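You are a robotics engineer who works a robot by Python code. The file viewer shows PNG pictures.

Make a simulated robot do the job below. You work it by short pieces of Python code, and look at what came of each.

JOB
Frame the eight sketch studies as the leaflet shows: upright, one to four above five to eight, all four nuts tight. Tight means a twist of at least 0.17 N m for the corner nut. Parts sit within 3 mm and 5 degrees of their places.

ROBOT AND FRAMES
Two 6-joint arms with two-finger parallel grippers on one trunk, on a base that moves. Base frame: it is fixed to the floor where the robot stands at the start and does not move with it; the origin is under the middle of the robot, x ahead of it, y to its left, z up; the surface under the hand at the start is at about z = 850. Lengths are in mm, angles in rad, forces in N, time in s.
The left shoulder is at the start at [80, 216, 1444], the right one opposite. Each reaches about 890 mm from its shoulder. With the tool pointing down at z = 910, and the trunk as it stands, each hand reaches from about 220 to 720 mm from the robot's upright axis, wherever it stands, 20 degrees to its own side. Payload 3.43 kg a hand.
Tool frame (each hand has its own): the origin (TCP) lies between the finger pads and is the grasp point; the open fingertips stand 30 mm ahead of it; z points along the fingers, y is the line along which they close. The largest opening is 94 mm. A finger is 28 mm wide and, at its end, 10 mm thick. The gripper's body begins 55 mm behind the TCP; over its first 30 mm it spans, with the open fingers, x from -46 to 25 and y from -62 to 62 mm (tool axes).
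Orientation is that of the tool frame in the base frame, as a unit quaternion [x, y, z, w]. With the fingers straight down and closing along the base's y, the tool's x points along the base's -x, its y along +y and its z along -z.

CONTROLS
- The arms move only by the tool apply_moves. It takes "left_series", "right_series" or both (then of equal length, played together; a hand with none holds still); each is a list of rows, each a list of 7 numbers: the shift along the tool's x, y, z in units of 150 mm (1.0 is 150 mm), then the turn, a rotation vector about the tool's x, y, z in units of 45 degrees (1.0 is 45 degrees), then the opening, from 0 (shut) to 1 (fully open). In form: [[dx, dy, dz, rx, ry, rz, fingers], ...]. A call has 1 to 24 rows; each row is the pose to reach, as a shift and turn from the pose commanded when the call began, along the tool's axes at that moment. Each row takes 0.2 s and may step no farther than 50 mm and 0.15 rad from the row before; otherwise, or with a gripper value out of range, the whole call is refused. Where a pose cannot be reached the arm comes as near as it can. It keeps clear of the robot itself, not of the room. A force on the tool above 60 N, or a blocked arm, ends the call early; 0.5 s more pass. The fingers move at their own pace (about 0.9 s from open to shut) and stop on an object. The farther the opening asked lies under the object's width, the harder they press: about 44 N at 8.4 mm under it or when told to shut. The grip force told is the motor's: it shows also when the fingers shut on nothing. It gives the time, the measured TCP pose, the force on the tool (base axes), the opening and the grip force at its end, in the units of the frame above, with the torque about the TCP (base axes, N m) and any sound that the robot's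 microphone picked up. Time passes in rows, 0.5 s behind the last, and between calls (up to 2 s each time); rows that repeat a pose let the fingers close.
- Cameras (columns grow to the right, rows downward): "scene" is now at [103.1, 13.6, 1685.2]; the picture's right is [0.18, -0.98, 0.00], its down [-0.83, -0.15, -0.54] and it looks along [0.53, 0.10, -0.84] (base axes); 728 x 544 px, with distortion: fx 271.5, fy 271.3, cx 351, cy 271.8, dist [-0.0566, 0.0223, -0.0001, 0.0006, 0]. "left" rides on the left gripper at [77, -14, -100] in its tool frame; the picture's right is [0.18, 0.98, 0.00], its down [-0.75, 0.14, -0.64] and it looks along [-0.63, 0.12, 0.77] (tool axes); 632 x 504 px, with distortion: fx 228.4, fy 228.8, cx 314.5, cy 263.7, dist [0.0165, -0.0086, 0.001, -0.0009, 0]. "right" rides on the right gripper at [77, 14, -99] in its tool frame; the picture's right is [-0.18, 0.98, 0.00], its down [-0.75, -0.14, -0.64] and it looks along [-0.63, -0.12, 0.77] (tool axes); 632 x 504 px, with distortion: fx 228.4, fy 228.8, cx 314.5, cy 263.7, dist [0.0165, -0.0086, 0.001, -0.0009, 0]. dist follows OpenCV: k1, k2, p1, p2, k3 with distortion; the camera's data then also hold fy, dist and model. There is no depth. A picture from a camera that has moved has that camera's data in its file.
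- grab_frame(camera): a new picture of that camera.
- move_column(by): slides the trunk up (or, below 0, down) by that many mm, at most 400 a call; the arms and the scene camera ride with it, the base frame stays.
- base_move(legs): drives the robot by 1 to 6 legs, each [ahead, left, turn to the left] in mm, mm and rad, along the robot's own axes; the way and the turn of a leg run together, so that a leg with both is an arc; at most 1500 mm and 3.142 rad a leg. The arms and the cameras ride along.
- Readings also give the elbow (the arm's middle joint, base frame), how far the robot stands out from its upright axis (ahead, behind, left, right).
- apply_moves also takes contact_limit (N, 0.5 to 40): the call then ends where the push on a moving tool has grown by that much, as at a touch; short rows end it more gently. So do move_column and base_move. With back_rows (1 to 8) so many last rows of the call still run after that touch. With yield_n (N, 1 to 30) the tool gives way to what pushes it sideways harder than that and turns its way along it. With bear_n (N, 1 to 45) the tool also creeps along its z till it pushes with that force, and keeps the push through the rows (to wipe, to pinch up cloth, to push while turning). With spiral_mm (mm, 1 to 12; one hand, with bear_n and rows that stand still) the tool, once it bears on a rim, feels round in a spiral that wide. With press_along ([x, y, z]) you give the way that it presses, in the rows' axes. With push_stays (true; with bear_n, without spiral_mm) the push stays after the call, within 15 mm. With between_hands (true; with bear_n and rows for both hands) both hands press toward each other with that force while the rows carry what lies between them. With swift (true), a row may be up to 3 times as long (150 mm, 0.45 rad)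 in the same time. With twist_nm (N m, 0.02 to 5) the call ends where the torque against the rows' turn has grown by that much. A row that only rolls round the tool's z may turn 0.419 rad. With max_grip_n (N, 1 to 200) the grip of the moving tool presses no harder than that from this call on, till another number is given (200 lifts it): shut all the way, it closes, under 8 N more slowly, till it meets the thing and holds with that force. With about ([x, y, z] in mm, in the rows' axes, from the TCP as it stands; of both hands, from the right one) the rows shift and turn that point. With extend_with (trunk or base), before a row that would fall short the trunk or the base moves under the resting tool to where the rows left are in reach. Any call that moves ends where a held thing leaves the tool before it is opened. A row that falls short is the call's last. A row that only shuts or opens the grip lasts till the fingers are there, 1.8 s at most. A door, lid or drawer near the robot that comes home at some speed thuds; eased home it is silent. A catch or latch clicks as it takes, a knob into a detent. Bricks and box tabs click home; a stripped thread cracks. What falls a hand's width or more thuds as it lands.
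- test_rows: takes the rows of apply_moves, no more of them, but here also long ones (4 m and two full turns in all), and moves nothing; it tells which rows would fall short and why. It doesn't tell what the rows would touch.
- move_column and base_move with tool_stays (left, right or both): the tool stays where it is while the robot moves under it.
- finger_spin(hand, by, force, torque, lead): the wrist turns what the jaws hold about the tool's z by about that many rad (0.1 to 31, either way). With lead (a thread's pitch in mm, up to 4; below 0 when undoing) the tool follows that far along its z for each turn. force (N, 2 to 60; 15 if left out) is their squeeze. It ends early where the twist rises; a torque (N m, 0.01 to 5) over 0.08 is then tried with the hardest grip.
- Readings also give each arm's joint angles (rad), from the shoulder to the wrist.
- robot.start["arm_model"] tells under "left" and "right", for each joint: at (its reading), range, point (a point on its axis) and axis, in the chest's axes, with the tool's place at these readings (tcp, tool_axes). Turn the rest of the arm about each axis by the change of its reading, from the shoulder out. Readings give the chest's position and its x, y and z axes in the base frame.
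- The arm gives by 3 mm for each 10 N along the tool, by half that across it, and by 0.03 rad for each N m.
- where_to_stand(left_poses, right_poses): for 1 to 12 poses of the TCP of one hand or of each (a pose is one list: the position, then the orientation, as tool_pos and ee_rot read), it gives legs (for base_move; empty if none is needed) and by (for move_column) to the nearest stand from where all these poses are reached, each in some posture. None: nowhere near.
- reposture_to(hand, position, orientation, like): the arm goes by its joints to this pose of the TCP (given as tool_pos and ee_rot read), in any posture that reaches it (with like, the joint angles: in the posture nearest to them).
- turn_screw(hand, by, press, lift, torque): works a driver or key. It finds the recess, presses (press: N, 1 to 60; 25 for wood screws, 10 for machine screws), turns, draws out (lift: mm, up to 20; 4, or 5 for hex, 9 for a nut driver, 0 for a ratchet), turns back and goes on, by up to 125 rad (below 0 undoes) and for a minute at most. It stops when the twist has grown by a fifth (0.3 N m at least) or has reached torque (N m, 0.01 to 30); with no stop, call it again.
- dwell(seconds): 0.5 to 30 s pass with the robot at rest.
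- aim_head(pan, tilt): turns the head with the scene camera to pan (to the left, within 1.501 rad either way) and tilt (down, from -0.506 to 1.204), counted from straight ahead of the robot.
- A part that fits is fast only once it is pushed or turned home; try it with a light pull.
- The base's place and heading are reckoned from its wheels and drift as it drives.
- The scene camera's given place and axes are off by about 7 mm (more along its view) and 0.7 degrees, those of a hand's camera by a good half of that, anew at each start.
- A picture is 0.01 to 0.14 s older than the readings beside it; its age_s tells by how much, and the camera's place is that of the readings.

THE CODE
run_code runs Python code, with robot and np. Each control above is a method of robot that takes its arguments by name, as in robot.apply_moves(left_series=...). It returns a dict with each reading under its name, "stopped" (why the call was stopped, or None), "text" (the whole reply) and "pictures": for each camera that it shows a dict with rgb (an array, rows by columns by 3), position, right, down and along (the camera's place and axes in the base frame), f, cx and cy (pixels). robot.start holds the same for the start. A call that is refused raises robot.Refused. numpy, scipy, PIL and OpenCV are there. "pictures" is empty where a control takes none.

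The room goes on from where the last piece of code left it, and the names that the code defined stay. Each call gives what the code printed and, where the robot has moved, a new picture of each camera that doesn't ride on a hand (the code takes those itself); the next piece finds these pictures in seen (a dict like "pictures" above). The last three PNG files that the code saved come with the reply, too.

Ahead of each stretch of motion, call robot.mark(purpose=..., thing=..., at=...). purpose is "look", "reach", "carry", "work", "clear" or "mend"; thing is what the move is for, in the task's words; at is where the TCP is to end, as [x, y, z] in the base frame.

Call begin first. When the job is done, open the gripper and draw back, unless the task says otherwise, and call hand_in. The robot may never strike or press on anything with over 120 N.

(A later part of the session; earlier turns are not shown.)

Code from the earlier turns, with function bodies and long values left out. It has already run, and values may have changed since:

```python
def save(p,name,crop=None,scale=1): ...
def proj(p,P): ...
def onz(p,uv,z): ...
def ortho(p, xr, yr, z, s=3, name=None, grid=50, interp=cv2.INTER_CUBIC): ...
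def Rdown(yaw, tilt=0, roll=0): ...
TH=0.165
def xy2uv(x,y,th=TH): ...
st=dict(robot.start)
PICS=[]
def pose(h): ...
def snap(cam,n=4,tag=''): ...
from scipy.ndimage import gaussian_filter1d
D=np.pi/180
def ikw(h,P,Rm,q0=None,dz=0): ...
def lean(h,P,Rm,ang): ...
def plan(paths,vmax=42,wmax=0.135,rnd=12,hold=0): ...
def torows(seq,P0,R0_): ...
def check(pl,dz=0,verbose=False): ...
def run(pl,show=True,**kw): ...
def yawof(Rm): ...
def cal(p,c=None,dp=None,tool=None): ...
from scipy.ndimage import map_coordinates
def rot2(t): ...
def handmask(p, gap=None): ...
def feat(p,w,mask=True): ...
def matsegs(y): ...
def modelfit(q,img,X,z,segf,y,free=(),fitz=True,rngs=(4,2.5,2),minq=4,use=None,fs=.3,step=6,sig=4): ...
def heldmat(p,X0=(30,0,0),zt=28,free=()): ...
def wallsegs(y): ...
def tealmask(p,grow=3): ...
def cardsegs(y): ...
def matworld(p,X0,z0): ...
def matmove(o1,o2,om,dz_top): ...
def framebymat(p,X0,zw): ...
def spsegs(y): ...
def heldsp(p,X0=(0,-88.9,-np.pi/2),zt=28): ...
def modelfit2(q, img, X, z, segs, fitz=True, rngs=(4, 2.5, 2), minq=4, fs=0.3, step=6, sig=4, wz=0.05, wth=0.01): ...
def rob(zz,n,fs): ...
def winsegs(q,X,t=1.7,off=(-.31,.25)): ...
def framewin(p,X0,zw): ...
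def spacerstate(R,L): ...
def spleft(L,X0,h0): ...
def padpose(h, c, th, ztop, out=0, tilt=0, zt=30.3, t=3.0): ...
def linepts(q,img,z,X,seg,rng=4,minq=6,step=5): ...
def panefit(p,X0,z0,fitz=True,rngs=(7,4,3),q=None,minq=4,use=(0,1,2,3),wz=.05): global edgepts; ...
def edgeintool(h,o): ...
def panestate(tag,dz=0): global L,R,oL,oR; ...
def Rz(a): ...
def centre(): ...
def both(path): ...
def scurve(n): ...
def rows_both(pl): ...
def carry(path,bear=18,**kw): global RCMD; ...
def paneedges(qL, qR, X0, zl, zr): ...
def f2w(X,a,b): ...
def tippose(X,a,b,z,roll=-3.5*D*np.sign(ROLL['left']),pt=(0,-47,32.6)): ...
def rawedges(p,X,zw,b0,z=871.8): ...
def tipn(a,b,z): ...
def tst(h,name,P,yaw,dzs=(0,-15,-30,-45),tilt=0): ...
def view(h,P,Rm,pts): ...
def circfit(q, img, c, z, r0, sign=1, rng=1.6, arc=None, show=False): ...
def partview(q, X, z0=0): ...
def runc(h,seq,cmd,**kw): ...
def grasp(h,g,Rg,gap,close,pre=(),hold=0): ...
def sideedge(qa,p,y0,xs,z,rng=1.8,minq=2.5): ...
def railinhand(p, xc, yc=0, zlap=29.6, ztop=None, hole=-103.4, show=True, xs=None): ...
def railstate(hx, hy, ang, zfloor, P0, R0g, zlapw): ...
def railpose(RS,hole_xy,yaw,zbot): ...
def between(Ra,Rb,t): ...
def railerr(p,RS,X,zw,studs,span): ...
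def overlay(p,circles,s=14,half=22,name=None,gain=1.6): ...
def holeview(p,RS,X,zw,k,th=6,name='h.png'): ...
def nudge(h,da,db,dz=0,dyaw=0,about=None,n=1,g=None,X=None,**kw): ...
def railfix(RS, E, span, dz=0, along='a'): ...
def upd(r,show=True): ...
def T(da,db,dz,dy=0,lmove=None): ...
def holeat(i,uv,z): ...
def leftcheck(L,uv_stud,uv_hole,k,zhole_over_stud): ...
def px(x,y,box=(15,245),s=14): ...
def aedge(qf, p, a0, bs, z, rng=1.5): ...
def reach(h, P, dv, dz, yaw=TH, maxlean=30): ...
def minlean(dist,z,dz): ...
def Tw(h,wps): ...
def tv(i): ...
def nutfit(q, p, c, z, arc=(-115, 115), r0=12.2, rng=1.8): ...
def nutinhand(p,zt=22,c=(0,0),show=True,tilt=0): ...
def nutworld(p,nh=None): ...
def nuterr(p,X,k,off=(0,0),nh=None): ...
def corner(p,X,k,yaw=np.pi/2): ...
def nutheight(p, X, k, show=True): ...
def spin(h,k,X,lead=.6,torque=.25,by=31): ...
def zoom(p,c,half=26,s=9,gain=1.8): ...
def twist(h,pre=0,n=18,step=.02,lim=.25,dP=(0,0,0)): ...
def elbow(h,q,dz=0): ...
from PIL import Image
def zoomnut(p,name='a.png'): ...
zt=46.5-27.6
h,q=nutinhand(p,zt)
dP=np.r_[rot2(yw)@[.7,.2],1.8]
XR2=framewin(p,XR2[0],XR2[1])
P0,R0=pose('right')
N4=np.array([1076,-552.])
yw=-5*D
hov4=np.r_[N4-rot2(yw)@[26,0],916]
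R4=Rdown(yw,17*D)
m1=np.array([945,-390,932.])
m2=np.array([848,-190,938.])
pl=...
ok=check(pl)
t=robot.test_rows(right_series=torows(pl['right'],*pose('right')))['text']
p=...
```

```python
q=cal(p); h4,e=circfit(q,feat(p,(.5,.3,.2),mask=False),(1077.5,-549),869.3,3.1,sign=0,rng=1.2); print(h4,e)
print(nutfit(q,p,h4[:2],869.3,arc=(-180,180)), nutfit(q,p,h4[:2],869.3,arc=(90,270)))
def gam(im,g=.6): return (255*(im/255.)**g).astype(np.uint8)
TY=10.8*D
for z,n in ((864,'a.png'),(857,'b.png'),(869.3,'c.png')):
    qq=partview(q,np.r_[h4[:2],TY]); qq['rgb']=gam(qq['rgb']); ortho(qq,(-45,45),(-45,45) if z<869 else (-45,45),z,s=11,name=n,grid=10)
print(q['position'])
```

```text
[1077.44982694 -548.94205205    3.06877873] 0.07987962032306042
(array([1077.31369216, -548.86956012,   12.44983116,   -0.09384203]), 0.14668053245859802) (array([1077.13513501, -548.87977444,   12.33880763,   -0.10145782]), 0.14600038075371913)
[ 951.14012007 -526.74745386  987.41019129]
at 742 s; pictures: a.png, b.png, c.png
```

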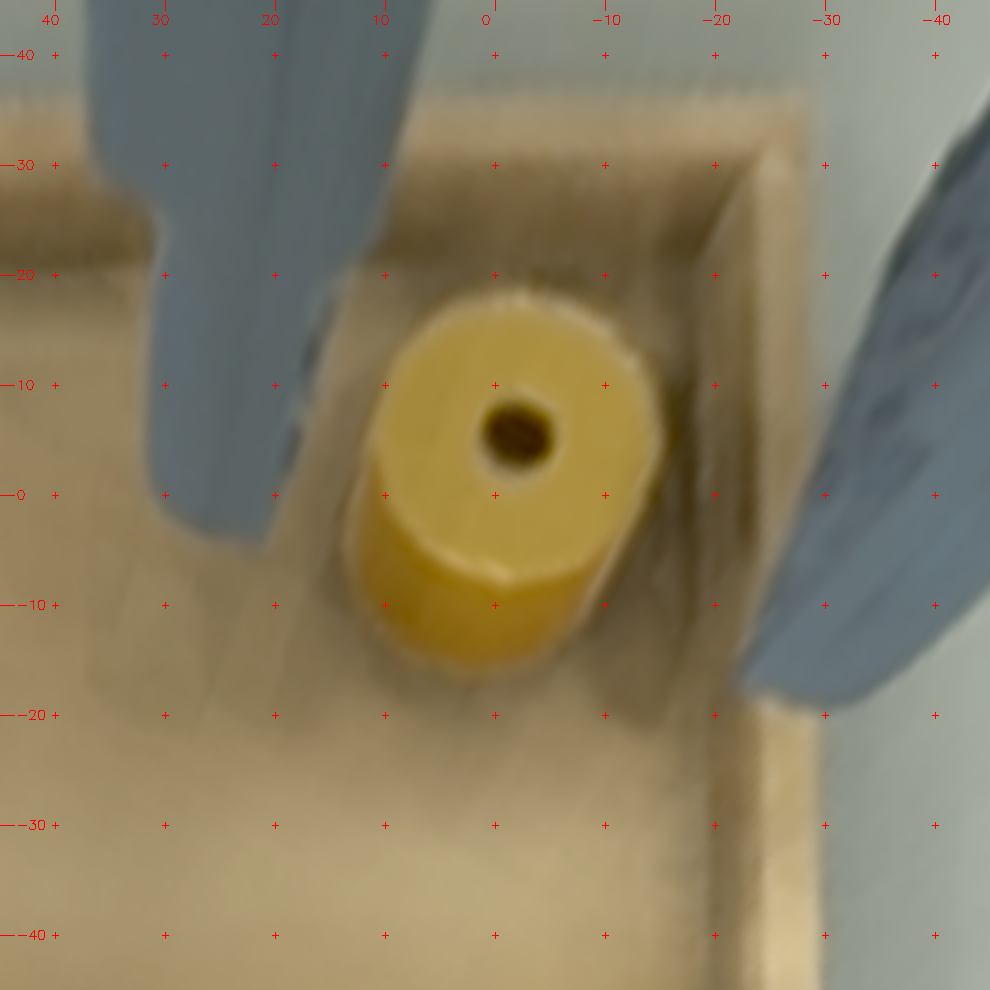

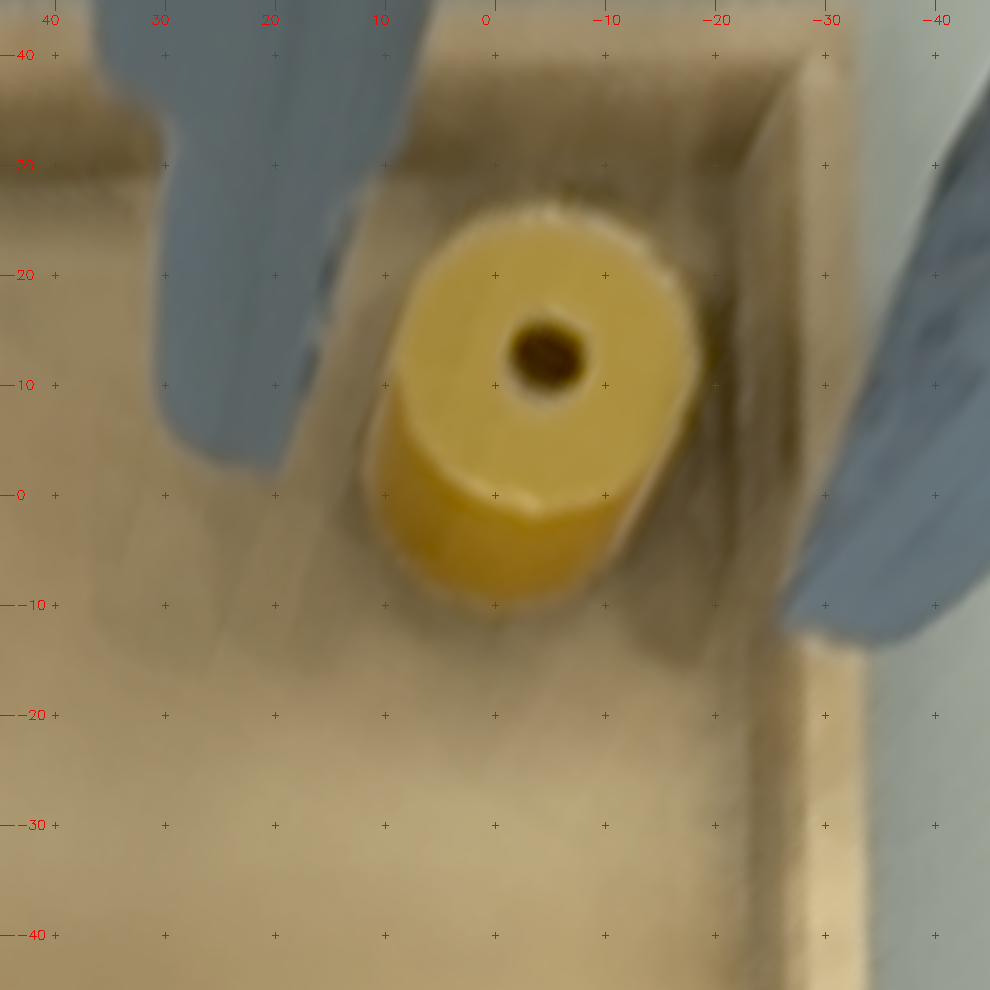

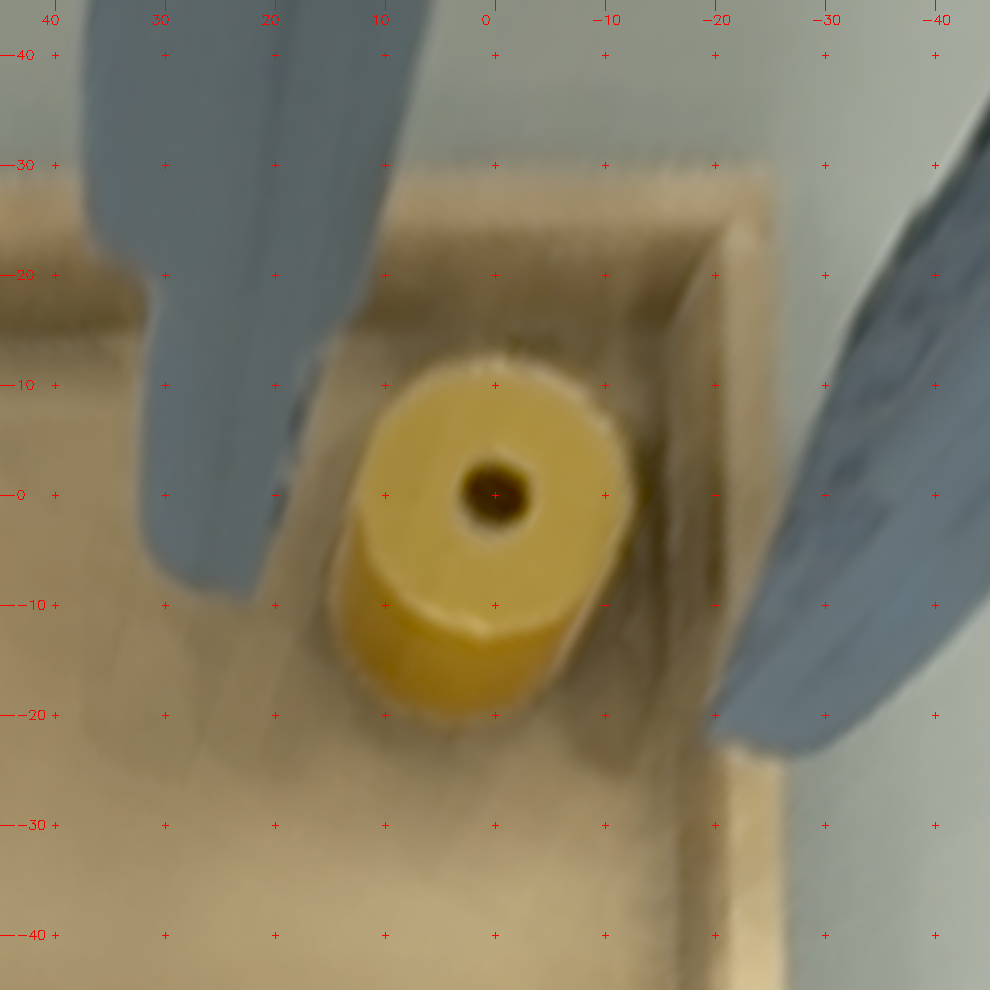

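```python
N4=h4[:2].copy(); ZF=857.0; WT=865.5
def fingerpts(gap,th=10,w=14,tip=32):
    pts=[]
    for sg in (1,-1):
        for x in np.linspace(-w,w,15):
            for y in (gap/2,gap/2+th/2,gap/2+th):
                for z in (tip,tip-3,tip-7): pts.append([x,sg*y,z])
    return np.array(pts)
def clearance(P,Rm,gap):
    W=P+fingerpts(gap)@Rm.T; L=(W[:,:2]-N4)@rot2(TY); z=W[:,2]
    dr=L[:,1]+22.7; df=29.3-L[:,0]; dz=z-WT
    def cw(d): return np.where((d>0)&(dz>0),np.hypot(d,dz),np.maximum(d,dz))
    return (z-ZF).min(),cw(dr).min(),cw(df).min()
def overlap(P,Rm):
    # depth of the pad's end under the nut's top at the two flats
    out=[]
    for sg in (1,-1):
        c=np.r_[N4+sg*12*Rm[:2,1]/np.linalg.norm(Rm[:2,1]),869.3]; out.append((30-(c-P)@Rm[:,2])/-Rm[2,2])
    return out
q0=st['right_joint angles']
for yw in (-5.4,-20,-35.4,-45,-55,-65.4):
  for roll in (0,3,6):
    for tl in np.arange(4,32,1.):
        Rm=Rdown(yw*D,tl*D,roll*D); P=np.r_[N4,866]-Rm[:,2]*27
        qq,e=ikw('right',P,Rm,q0,0)
        if e<.3 and qq[3]>.3: break
    best=None
    for s0 in np.arange(-10,9,1.):
        for zz in np.arange(888,905,.25):
            P=np.r_[N4+rot2(yw*D)@[s0,1.5],0]-np.r_[Rm[:2,2]*29,-zz]; c=clearance(P,Rm,30)
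            if min(c)>=1:
                o=min(overlap(P,Rm))
                if best is None or o>best[0]: best=(round(o,1),s0,zz,np.round(c,1))
                break
    print(yw,roll,tl,np.round(qq,2),best)
```

```text
-5.4 0 16.0 [ 0.19  1.2   0.    0.34 -0.02 -1.26  0.07] (np.float64(0.5), np.float64(0.0), np.float64(897.75), array([6.1, 1. , 9.8]))
-5.4 3 16.0 [ 0.21  1.19  0.    0.36  0.04 -1.27  0.03] (np.float64(-1.2), np.float64(-4.0), np.float64(897.75), array([ 4.9,  1. , 14. ]))
-5.4 6 16.0 [ 0.23  1.19  0.    0.36  0.1  -1.26 -0.  ] (np.float64(-2.8), np.float64(-3.0), np.float64(899.0), array([ 5. ,  1. , 14.9]))
-20 0 17.0 [ 0.17  1.19  0.    0.34 -0.1  -1.26  0.36] (np.float64(2.2), np.float64(6.0), np.float64(897.75), array([6.1, 1.1, 4.8]))
-20 3 16.0 [ 0.19  1.19  0.    0.36 -0.04 -1.27  0.32] (np.float64(0.3), np.float64(4.0), np.float64(898.5), array([5.7, 1. , 7.1]))
-20 6 15.0 [ 0.21  1.19  0.    0.36  0.02 -1.26  0.29] (np.float64(-1.5), np.float64(-9.0), np.float64(896.25), array([ 2.4,  1. , 13.2]))
-35.4 0 20.0 [ 0.14  1.19  0.    0.33 -0.22 -1.25  0.69] (np.float64(4.0), np.float64(-1.0), np.float64(893.25), array([1.4, 1.1, 2.7]))
-35.4 3 18.0 [ 0.16  1.17  0.    0.39 -0.14 -1.28  0.64] (np.float64(1.9), np.float64(-3.0), np.float64(894.5), array([1.5, 1. , 4.9]))
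-35.4 6 16.0 [ 0.18  1.16  0.    0.42 -0.07 -1.29  0.6 ] (np.float64(0.0), np.float64(-7.0), np.float64(895.0), array([1. , 1. , 7.6]))
-45 0 24.0 [ 0.1   1.19  0.    0.32 -0.33 -1.24  0.91] (np.float64(5.8), np.float64(7.0), np.float64(894.25), array([2.3, 1.1, 1.3]))
-45 3 20.0 [ 0.13  1.2   0.    0.33 -0.23 -1.25  0.85] (np.float64(3.1), np.float64(7.0), np.float64(896.5), array([3.5, 1.1, 3.5]))
-45 6 17.0 [ 0.16  1.18  0.    0.38 -0.14 -1.27  0.8 ] (np.float64(0.7), np.float64(5.0), np.float64(897.75), array([3.7, 1.1, 5.9]))
-55 0 31.0 [ 0.06  1.22  0.    0.22 -0.5  -1.19  1.2 ] (np.float64(7.1), np.float64(8.0), np.float64(893.0), array([1.4, 2.5, 1.2]))
-55 3 26.0 [ 0.09  1.19  0.    0.32 -0.38 -1.24  1.1 ] (np.float64(5.6), np.float64(8.0), np.float64(894.25), array([1.2, 1. , 1.9]))
-55 6 20.0 [ 0.13  1.19  0.    0.34 -0.24 -1.25  1.02] (np.float64(2.4), np.float64(4.0), np.float64(895.5), array([1.4, 1.1, 4.1]))
-65.4 0 31.0 [ 0.05  1.22  0.    0.22 -0.53 -1.24  1.37] (np.float64(7.4), np.float64(8.0), np.float64(892.75), array([1.1, 4.1, 1.2]))
-65.4 3 31.0 [ 0.05  1.22  0.    0.22 -0.52 -1.21  1.36] (np.float64(5.9), np.float64(8.0), np.float64(893.75), array([1. , 3.6, 2. ]))
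-65.4 6 31.0 [ 0.06  1.22  0.    0.22 -0.51 -1.19  1.36] (np.float64(4.4), np.float64(8.0), np.float64(894.75), array([1. , 3.3, 2.9]))
at 742 s; pictures: none, as the robot has not moved
```

```python
p=PICS[193]; q=cal(p)
for px in [(400,279),(500,252),(620,219),(150,336),(100,346),(400,271),(620,215)]:
    w=onz(q,px,850) if onz.__code__.co_argcount==3 else onz(q,px[0],px[1],850)
    print(px,np.round(w,1),np.round(xy2uv(*np.ravel(w)[:2]),1))
print('N4 uv',xy2uv(*N4))
B=np.array(st['robot x, y, heading']) if 'robot x, y, heading' in st else None; print(B, [k for k in st])
```

```text
(400, 279) [[1227.8 -480.4  850. ]] [1132.3 -675.5]
(500, 252) [[1203.3 -375.5  850. ]] [1125.2 -568. ]
(620, 219) [[1180.5 -280.6  850. ]] [1118.4 -470.7]
(150, 336) [[1284.7 -921.3  850. ]] [ 1116.  -1119.8]
(100, 346) [[ 1295.  -1049.7   850. ]] [ 1105.  -1248.2]
(400, 271) [[1206.8 -481.3  850. ]] [1111.3 -672.9]
(620, 215) [[1173.5 -285.4  850. ]] [1110.6 -474.3]
N4 uv [ 972.65127463 -718.46016176]
[ 230.8   -321.9      0.166] ['stopped', 'text', 'time', 'left_tool_pos', 'left_ee_rot', 'left_wrist_force', 'left_ft_torque', 'left_finger_gap', 'left_grip_force', 'left_joint angles', 'left_elbow', 'right_tool_pos', 'right_ee_rot', 'right_wrist_force', 'right_ft_torque', 'right_finger_gap', 'right_grip_force', 'right_joint angles', 'right_elbow', 'trunk travel left (down, up)', 'robot x, y, heading', 'stands out', 'chest position', 'chest axes', 'head pan, tilt', 'pictures', 'arm_model', 'stops so far', 'stopped in leg 1', "left joints allow a turn about the tool's z of", "right joints allow a turn about the tool's z of", 'left_mean force', 'right_mean force', 'stopped in row 4 (right hand)', 'right hand out of reach, approached as far as the arm can', 'stopped in row 8 (right hand)',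 'stopped in row 2 (right hand)', 'fingers rolled', 'strokes', 'stopped in row 7 (left hand)', 'stopped in row 3 (left hand)', 'stopped in row 7 (right hand)', 'the right tool went since the first touch', 'stopped in row 3 (right hand)']
at 742 s; pictures: none, as the robot has not moved
```

```python
print([l for l in robot.start['text'].split('\n') if 'stands out' in l])
Image.fromarray(np.vstack([np.hstack([gam(PICS[i]['rgb'],.7) for i in (171,178)]),np.hstack([gam(PICS[i]['rgb'],.7) for i in (177,191)])])).save('a.png')
s=snap('scene',4,'before turn'); s2=dict(s); s2['rgb']=gam(s['rgb'],.7); save(s2,'b.png',(180,300,560,480),3.5)
B=np.array(st['robot x, y, heading'])
def emu(P,Rm,phi,dv=0,du=0):
    # a world pose as seen from the present stand, had the base turned by phi and gone by (du,dv)
    c=np.r_[B[:2],0]; d=np.r_[rot2(TH)@[du,dv],0]; return c+Rz(-phi)@(np.asarray(P)-c-d),Rz(-phi)@Rm
for phi in (.2,.25,.3,.35,.4,.45,.5):
    P,Rm=emu(np.r_[N4,891],Rdown(-65*D),phi); qq,e=ikw('right',P,Rm,q0); P2,Rm2=emu(np.r_[N4,916],Rdown(-65*D),phi); q2,e2=ikw('right',P2,Rm2,q0)
    print(phi,np.round(qq,2),round(e,1),np.round(q2,2),round(e2,1))
```

```text
['stands out: [552.0, 332.0, 422.0, 304.0]']
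pic 194 scene before turn
0.2 [ 0.44  1.27  0.    0.22  0.   -1.42  1.06] 17.5 [ 0.44  1.3   0.    0.22  0.   -1.47  1.06] 14.2
0.25 [ 0.5   1.27  0.    0.22  0.   -1.44  1.04] 12.1 [ 0.5   1.3   0.    0.22  0.   -1.49  1.04] 8.8
0.3 [ 0.57  1.27  0.    0.22  0.   -1.46  1.03] 7.0 [ 0.57  1.3   0.    0.22  0.   -1.51  1.03] 3.8
0.35 [ 0.63  1.27  0.    0.22  0.   -1.47  1.02] 2.5 [ 0.63  1.25  0.    0.33  0.   -1.58  1.02] 0.0
0.4 [ 0.7   1.19  0.    0.39  0.   -1.57  1.  ] 0.0 [ 0.7   1.17  0.    0.51  0.   -1.67  1.  ] 0.0
0.45 [ 0.76  1.12  0.    0.52  0.   -1.64  0.99] 0.0 [ 0.76  1.12  0.    0.6   0.   -1.72  0.99] 0.0
0.5 [ 0.83  1.08  0.    0.6   0.   -1.68  0.97] 0.0 [ 0.83  1.09  0.    0.66  0.   -1.75  0.97] 0.0
at 742 s; pictures: a.png, b.png
```

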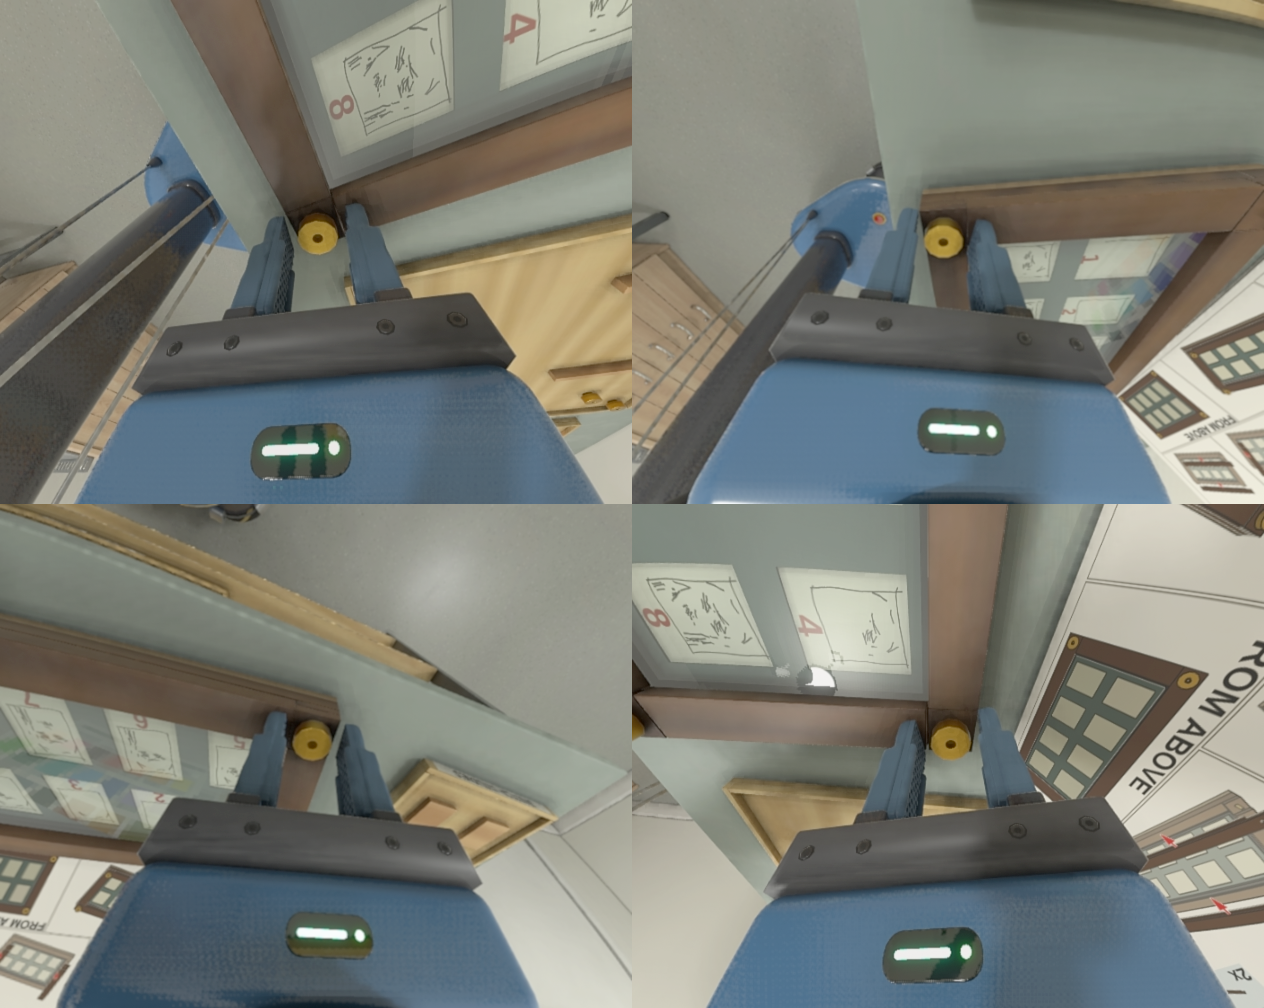

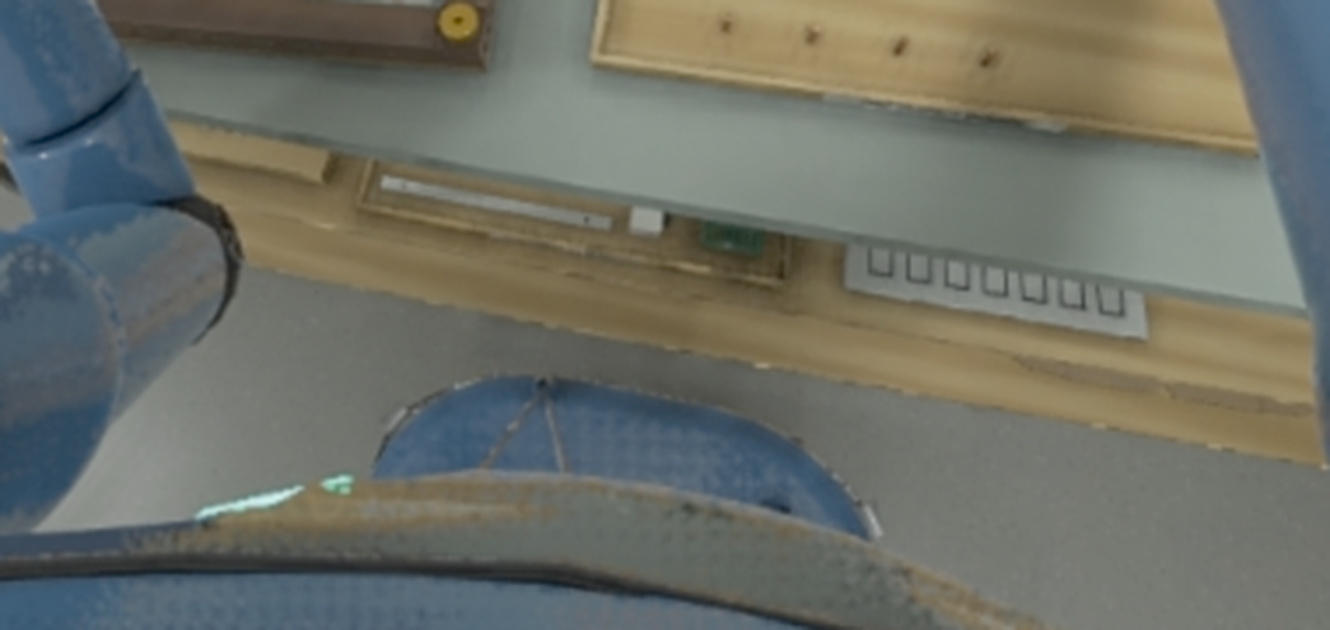

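```python
for yw in (-40,-44,-48,-52,-56):
  for roll in (-2,0,2):
    for tl in np.arange(10,40,.5):
        Rm=Rdown(yw*D,tl*D,roll*D); P=np.r_[N4+rot2(yw*D)@[6,1],866]-Rm[:,2]*27
        qq,e=ikw('right',P,Rm,q0,0)
        if e<.3 and qq[3]>.33: break
    best=None
    for s0 in np.arange(-4,7.1,1.):
        for zz in np.arange(888,905,.25):
            P=np.r_[N4+rot2(yw*D)@[s0,.8],0]-np.r_[Rm[:2,2]*29,-zz]; c=clearance(P,Rm,29)
            if min(c)>=1.2:
                o=min(overlap(P,Rm))
                if best is None or o>best[0]: best=(round(o,1),s0,zz,np.round(c,1),P.round(1),(Rm.T@(np.r_[N4,867]-P)).round(1))
                break
    print(yw,roll,tl,round(qq[3],2),*best)
```

```text
-40 -2 26.5 0.36 5.4 7.0 894.0 [1.4 1.5 2. ] [1074.1 -543.7  894. ] [ 6.7 -0.9 26.9]
-40 0 24.0 0.36 4.8 7.0 895.25 [3.3 1.3 3.1] [1074.3 -545.2  895.2] [ 7.1 -0.8 27.8]
-40 2 22.0 0.38 3.2 7.0 896.5 [3.8 1.3 4.3] [1074.4 -546.6  896.5] [ 7.5 -0.8 28.8]
-44 -2 29.0 0.34 5.5 7.0 893.75 [1.2 2.2 2.2] [1073.6 -542.7  893.8] [ 6.8 -0.9 26.9]
-44 0 26.0 0.35 5.7 6.0 893.75 [1.9 1.2 2.5] [1073.2 -543.7  893.8] [ 5.7 -0.8 27. ]
-44 2 23.5 0.37 4.0 6.0 895.25 [2.6 1.2 3.7] [1073.3 -545.2  895.2] [ 6.2 -0.8 28.1]
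-48 -2 33.0 0.33 5.5 7.0 893.5 [1.3 3.6 2.7] [1072.9 -541.2  893.5] [ 7.1 -0.9 27.1]
-48 0 29.0 0.35 6.7 7.0 893.0 [1.2 1.5 2.1] [1073.3 -543.2  893. ] [ 6.4 -0.8 26.2]
-48 2 25.5 0.36 4.8 7.0 894.75 [2.1 1.3 3.2] [1073.6 -545.   894.8] [ 7.  -0.7 27.4]
-52 -2 39.5 0.29 5.9 7.0 892.5 [1.3 5.2 3.1] [1071.8 -538.8  892.5] [ 7.4 -0.9 27. ]
-52 0 33.5 0.34 6.6 7.0 892.75 [1.3 3.  2.7] [1072.5 -541.4  892.8] [ 6.7 -0.8 26.4]
-52 2 28.5 0.35 5.6 7.0 893.75 [1.2 1.6 2.9] [1073.1 -543.7  893.8] [ 6.8 -0.7 26.8]
-56 -2 39.5 0.22 5.9 7.0 892.5 [1.3 6.  2.9] [1072.6 -538.4  892.5] [ 7.4 -0.9 27. ]
-56 0 39.5 0.22 6.7 7.0 892.0 [1.4 4.9 3.1] [1071.7 -539.   892. ] [ 7.1 -0.8 26.6]
-56 2 34.0 0.35 5.4 7.0 893.5 [1.4 3.6 3.5] [1072.1 -541.4  893.5] [ 7.2 -0.7 27.1]
at 742 s; pictures: none, as the robot has not moved
```

```python
yw4=-46*D; tl4=27.5*D; R4=Rdown(yw4,tl4); G4=np.r_[N4+rot2(yw4)@[6.5,.8],0]-np.r_[R4[:2,2]*29,-893.3]
print(G4,clearance(G4,R4,29),overlap(G4,R4))
pl=plan({'right':[(G4+[-5,0,19],between(pose('right')[1],R4,.85),30),(G4+[0,0,13],R4,29,.4)]},rnd=8)
ok=check(pl); t=robot.test_rows(right_series=torows(pl['right']+[(G4,R4,29)],*pose('right')))['text']; print(t[:300])
if ok and 'every row' in t:
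    r=run(pl)
    p=snap('right',8,'N4 above'); q=cal(p); save(p,'a.png',(200,130,440,330),5)
    hh,e=circfit(q,feat(p,(.5,.3,.2),mask=False),N4,869.3,3.1,sign=0,rng=1.8); hh,e=circfit(q,feat(p,(.5,.3,.2),mask=False),hh[:2],869.3,3.1,sign=0,rng=.8); print(hh,e)
    qq=partview(q,np.r_[hh[:2],TY]); qq['rgb']=gam(qq['rgb']); ortho(qq,(-45,45),(-45,45),865.5,s=11,name='b.png',grid=10)
```

```text
[1073.23860955 -543.42956355  893.3       ] (np.float64(1.4511727530064036), np.float64(1.27222162457958), np.float64(2.2558787373479126)) [np.float64(6.234381937621127), np.float64(6.234381937621171)]
right 7 rows; max ik err 0.0 at 6 qmin [ 0.09  1.01  0.    0.48 -0.38 -1.49  0.12] qmax [ 0.19  1.13  0.    0.79 -0.04 -1.31  0.92] maxstep 0.15
every row is in reach
left [582.5 247.5 960.4] [0.099 0.951 0.238 0.169] F [0.1, 0.3, 0.1] T [-0.01, 0.02, 0.01] gap 40.1 grip 0.1
right [1072.9 -544.7  906.6] [ 0.38   0.894 -0.092  0.22 ] F [0.1, -0.5, 1.2] T [-0.01, -0.01, 0.07] gap 29.6 grip 0.0
t 744.4 stopped None base [230.8, -321.9, 0.166] chest z 1234.7
pic 195 right N4 above
[1076.80383814 -552.73566082    3.18161815] 0.07687581518665415
at 744 s; pictures: scene, a.png, b.png
```

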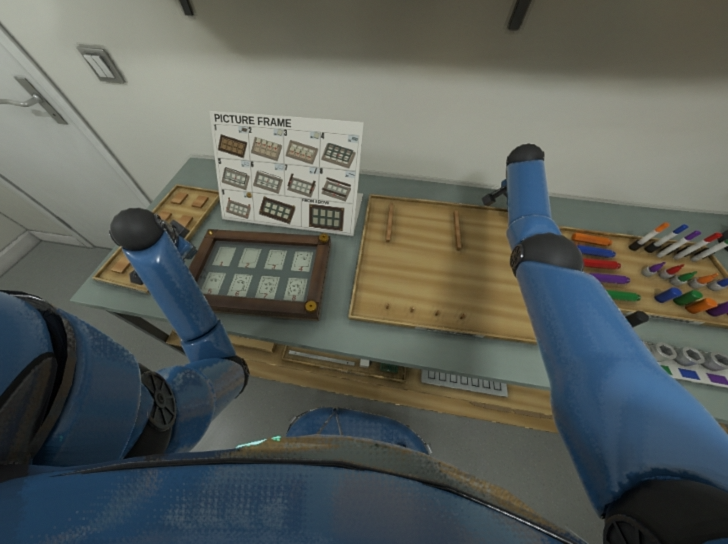

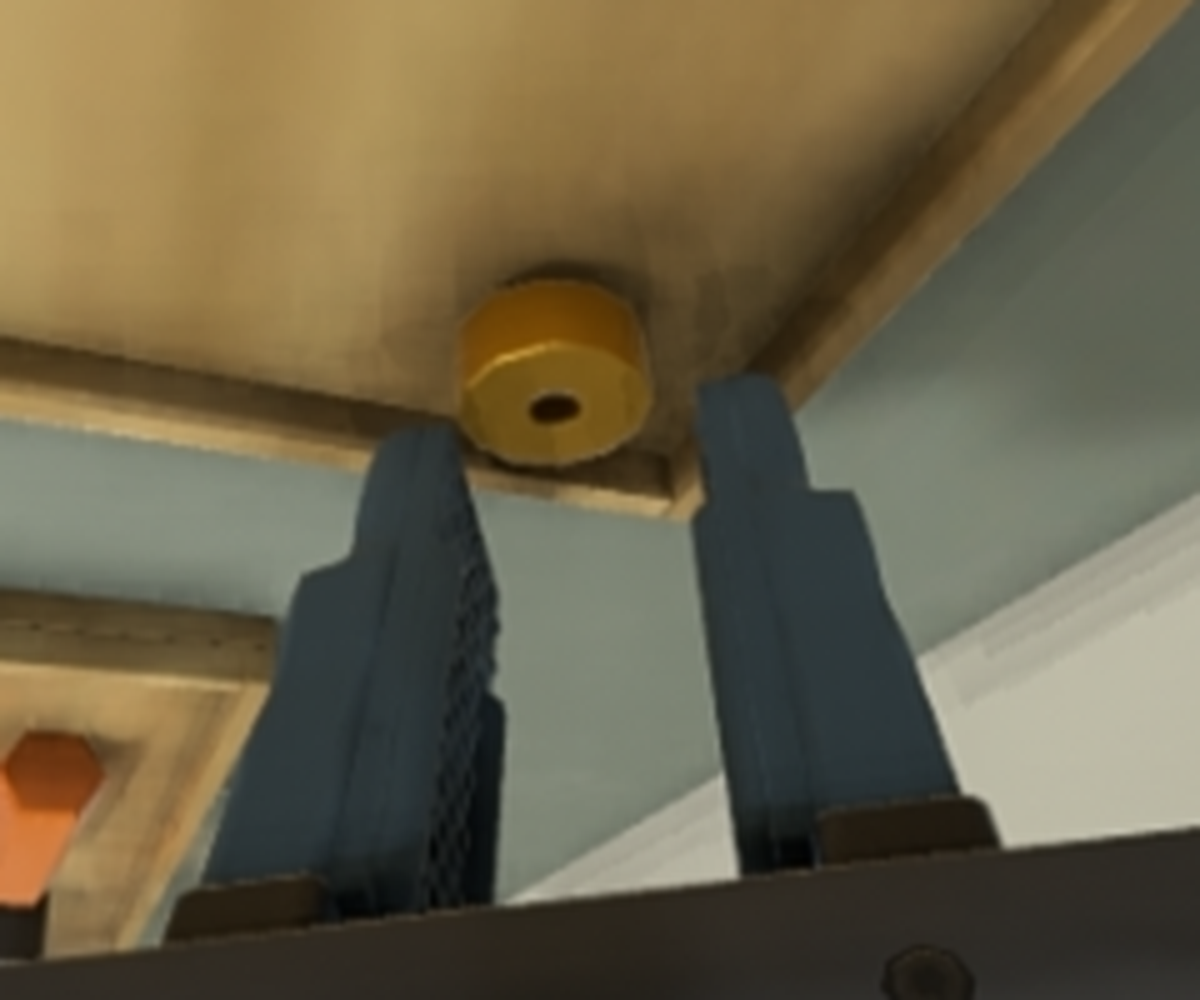

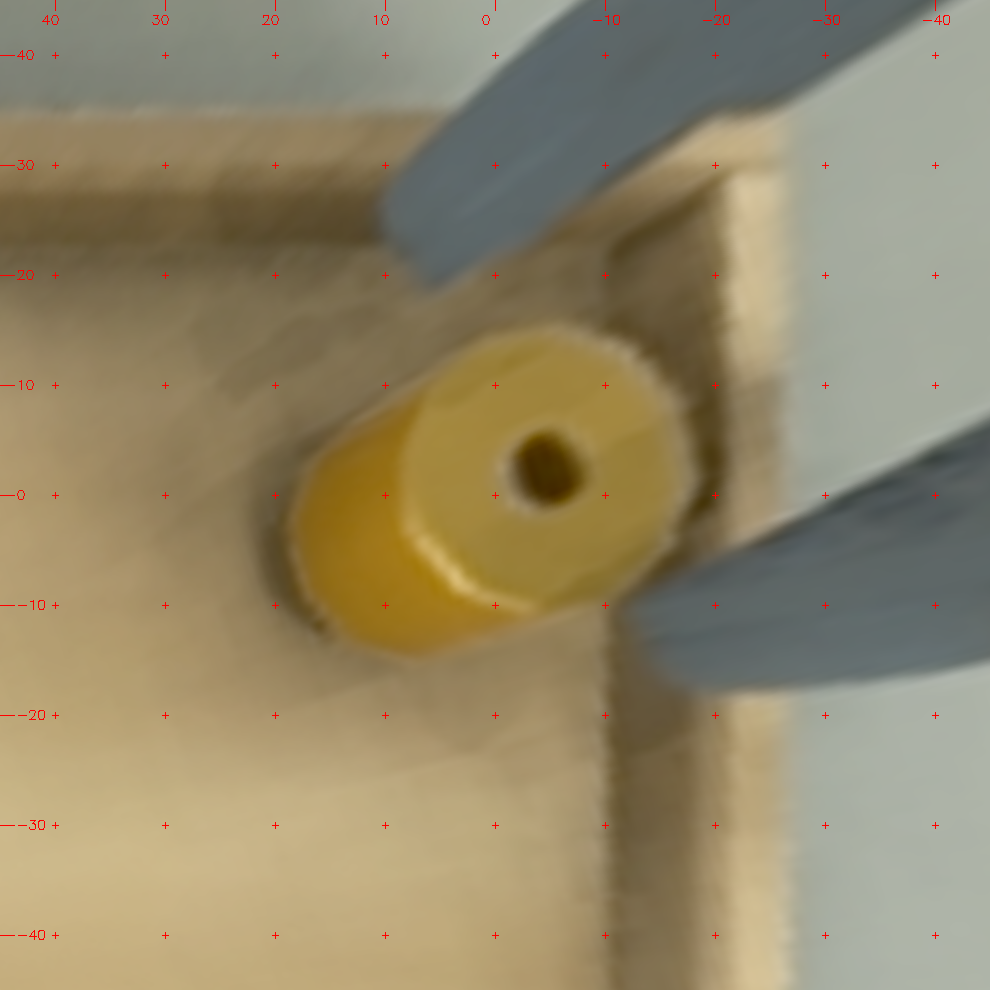

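```python
ZT4=872.0; c=q['position']; N4=(c+(np.r_[hh[:2],869.3]-c)*(c[2]-ZT4)/(c[2]-869.3))[:2]; ZF=858.0; WT=865.7; print(N4)
def clearance(P,Rm,gap):
    W=P+fingerpts(gap)@Rm.T; L=(W[:,:2]-N4)@rot2(TY); z=W[:,2]
    dr=L[:,1]+23.5; df=31-L[:,0]; dz=z-WT
    def cw(d): return np.where((d>0)&(dz>0),np.hypot(d,dz),np.maximum(d,dz))
    return np.round([(z-ZF).min(),cw(dr).min(),cw(df).min()],1)
P,Rm=pose('right'); yw=yawof(Rm); print(yw/D,np.arccos(-Rm[2,2])/D,Rm[2,1]/D)
G4=np.r_[N4+rot2(yw4)@[5.5,.5],0]-np.r_[Rm[:2,2]*29,-894.6]
print(G4,G4-P,clearance(G4,Rm,29.6),(Rm.T@(np.r_[N4,ZT4]-G4)).round(1),(Rm.T@(np.r_[N4,ZT4-6]-G4)).round(1))
```

```text
[1074.54943105 -549.73053836]
-46.018400133219004 27.58450555049928 0.15485036262206345
[1069.35464952 -543.72520126  894.6       ] [ -3.54535048   0.97479874 -12.        ] [1.7 2.7 4.6] [ 3.4 -0.5 23.7] [ 6.2 -0.5 29. ]
at 744 s; pictures: none, as the robot has not moved
```

```python
d=G4-P
seq=[(P+np.r_[d[:2]*.8,-1],Rm,29.3),(P+np.r_[d[:2]*1.15,-3],Rm,29.3)]+[(P+np.r_[d[:2]*1.15,z],Rm,29.3) for z in (-6,-8.5,-10.5,-12)]
seq=[(a_,b_,29) for a_,b_,_ in seq]
r=run({'right':seq},contact_limit=3.5)
p=snap('right',8,'N4 around'); q=cal(p); save(p,'a.png',(230,150,410,300),6)
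hh,e=circfit(q,feat(p,(.5,.3,.2),mask=False),N4,ZT4,3.1,sign=0,rng=1.8); hh,e=circfit(q,feat(p,(.5,.3,.2),mask=False),hh[:2],ZT4,3.1,sign=0,rng=.8); print(hh,e)
P,Rm=pose('right'); N4=hh[:2].copy(); print(clearance(P,Rm,29.6),(Rm.T@(np.r_[N4,ZT4]-P)).round(1))
```

```text
left [582.5 247.6 960.4] [0.099 0.951 0.238 0.169] F [-0.6, 0.4, 0.5] T [0.04, 0.02, -0.02] gap 40.1 grip 0.0
right [1069.5 -543.3  895. ] [ 0.38   0.894 -0.092  0.22 ] F [0.0, -0.2, 0.0] T [-0.01, 0.04, -0.01] gap 29.6 grip 0.0
t 746.0 stopped None base [230.8, -321.9, 0.166] chest z 1234.7
pic 196 right N4 around
[1075.4786674  -550.57994136    3.07610024] 0.04854337982190057
[2.1 3.9 5.3] [ 2.3 -0.8 24.7]
at 746 s; pictures: scene, a.png
```

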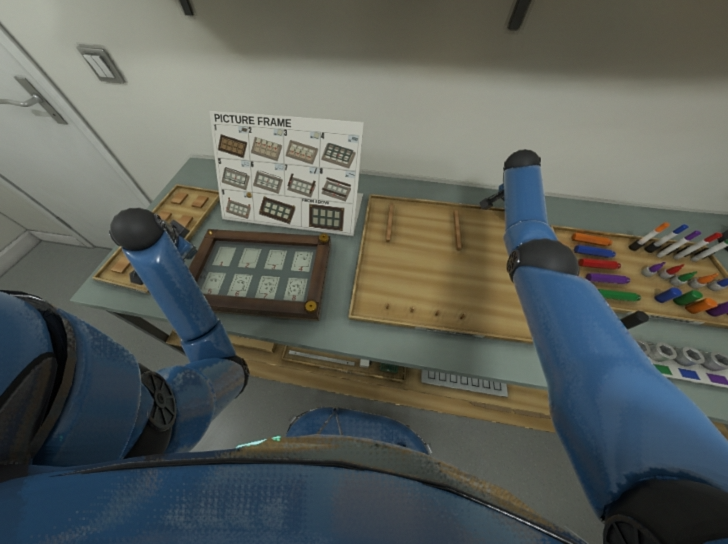

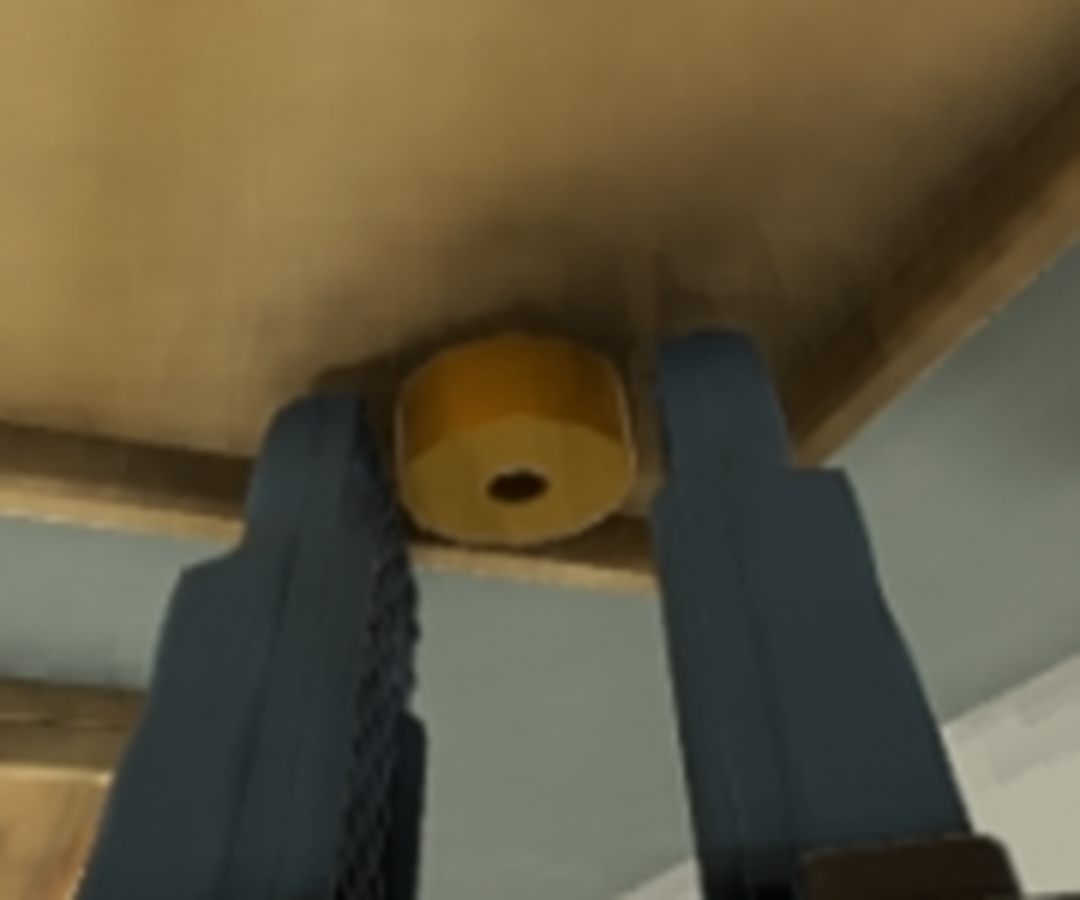

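```python
def nutwidth(p,z,c):
    # lateral silhouette half-widths of the nut, a little under its top
    q=cal(p); im=p['rgb'].astype(float); c=np.array(c); az=np.arctan2(*(c-q['position'][:2])[::-1]); n=np.array([-np.sin(az),np.cos(az)]); out=[]
    for dz in (-1,-2.5,-4):
        w=[]
        for sg in (1,-1):
            d=np.arange(9,15.5,.05); uv=proj(q,np.c_[c+sg*d[:,None]*n,np.full(len(d),z+dz)])
            V=np.stack([map_coordinates(im[...,k],[uv[:,1],uv[:,0]],order=1) for k in range(3)],1)
            s=(V[:,0]-V[:,2])/(V[:,0]+V[:,2]+1); g=-gaussian_filter1d(s,6,order=1,mode='nearest'); j=np.where((d>10)&(d<14),g,-9).argmax(); w.append(d[j])
        out.append(round(sum(w),2))
    return out,round(az/D,1)
print(nutwidth(PICS[196],ZT4,N4),nutfit(cal(PICS[196]),PICS[196],N4,ZT4,arc=(-180,180)),nutfit(cal(PICS[196]),PICS[196],N4,ZT4,arc=(-100,100)))
q_=cal(PICS[184]); h_,e=circfit(q_,feat(PICS[184],(.5,.3,.2),mask=False),(1004,-504.6),869.3,3.1,sign=0,rng=1.2); print(h_)
print(nutwidth(PICS[184],869.3,h_[:2]),nutfit(q_,PICS[184],h_[:2],869.3,arc=(-180,180)),nutfit(q_,PICS[184],h_[:2],869.3,arc=(-100,100)))
for i,n in ((196,'a.png'),(184,'b.png')):
    qq=partview(cal(PICS[i]),np.r_[(N4 if i==196 else h_[:2]),yawof(PICS[i]['tool'][1])]); qq['rgb']=gam(qq['rgb']); ortho(qq,(-25,20),(-22,22),ZT4 if i==196 else 869.3,s=18,name=n,grid=4)
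```

```text
([np.float64(25.15), np.float64(25.45), np.float64(25.55)], np.float64(-52.1)) (array([1075.42135463, -550.44984273,   12.30049349,   -0.12599689]), 0.28117111151236784) (array([1075.79924818, -551.06007511,   11.86675339,   -0.18071637]), 0.17627215231478566)
[1003.84021262 -504.70989016    3.18555071]
([np.float64(23.95), np.float64(26.15), np.float64(25.95)], np.float64(6.9)) (array([1003.59440781, -504.59627878,   12.14719127,   -0.21651011]), 0.12144392043716223) (array([1003.59632565, -504.5944244 ,   12.11996468,   -0.22342199]), 0.08325326920424381)
at 746 s; pictures: a.png, b.png
```

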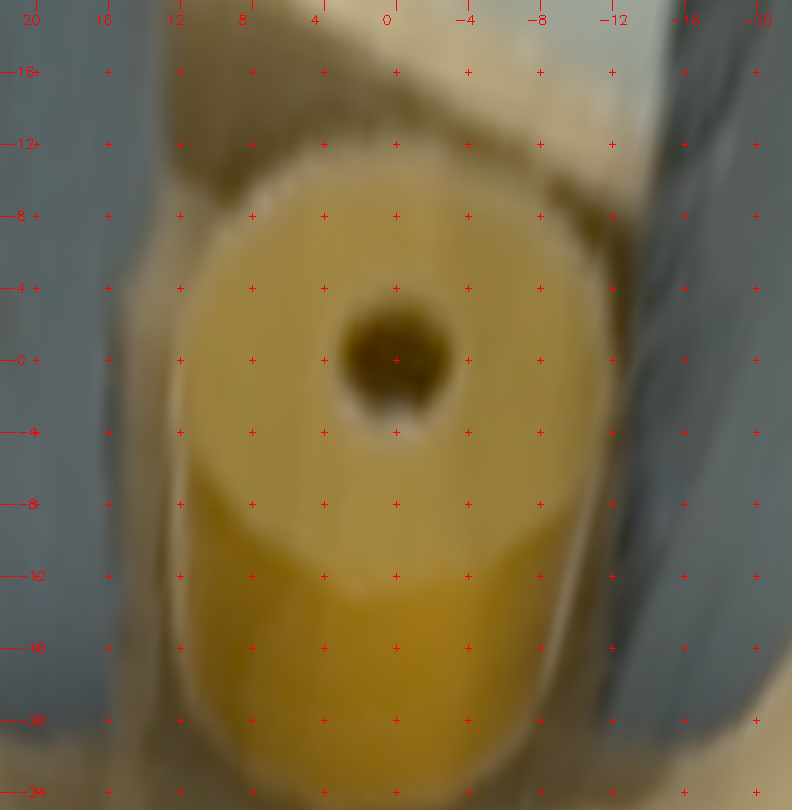

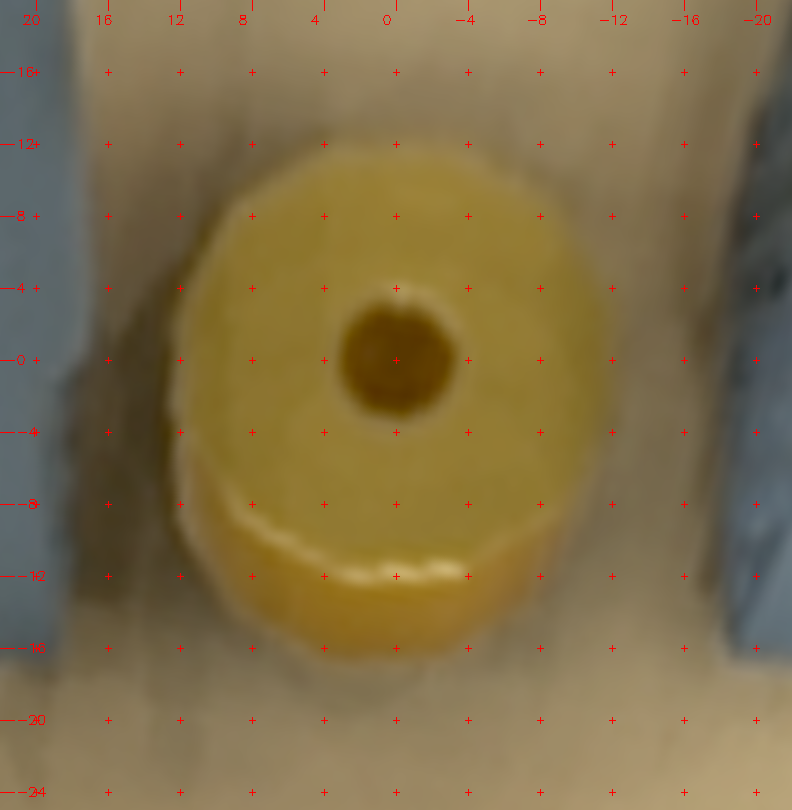

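```python
P,Rm=pose('right'); g=P+np.r_[rot2(yw4)@[1.2,-.4],-.5]
r=run({'right':[(g,Rm,18),(g,Rm,18),(g,Rm,18)]})
p=snap('right',8,'N4 held'); q=cal(p); save(p,'a.png',(230,150,410,300),6)
hh,e=circfit(q,feat(p,(.5,.3,.2),mask=False),N4,ZT4,3.1,sign=0,rng=1.8); hh,e=circfit(q,feat(p,(.5,.3,.2),mask=False),hh[:2],ZT4,3.1,sign=0,rng=.8); print(hh,e)
P,Rm=pose('right'); print((Rm.T@(np.r_[hh[:2],ZT4]-P)).round(1))
qq=partview(q,np.r_[hh[:2],yawof(Rm)]); qq['rgb']=gam(qq['rgb']); ortho(qq,(-25,20),(-22,22),ZT4,s=18,name='b.png',grid=4)
```

```text
left [582.4 247.6 960.4] [0.099 0.951 0.238 0.169] F [-0.2, -0.6, -0.2] T [0.0, 0.0, 0.01] gap 40.1 grip 0.1
right [1069.7 -543.2  893.5] [ 0.38   0.894 -0.093  0.22 ] F [-1.0, -0.7, 1.6] T [-0.04, 0.03, 0.01] gap 23.9 grip 26.2
t 747.3 stopped None base [230.8, -321.9, 0.166] chest z 1234.7
pic 197 right N4 held
[1074.14819203 -547.66620044    3.05790594] 0.04394586437042358
[ 4.4  0.1 22. ]
at 747 s; pictures: scene, a.png, b.png
```

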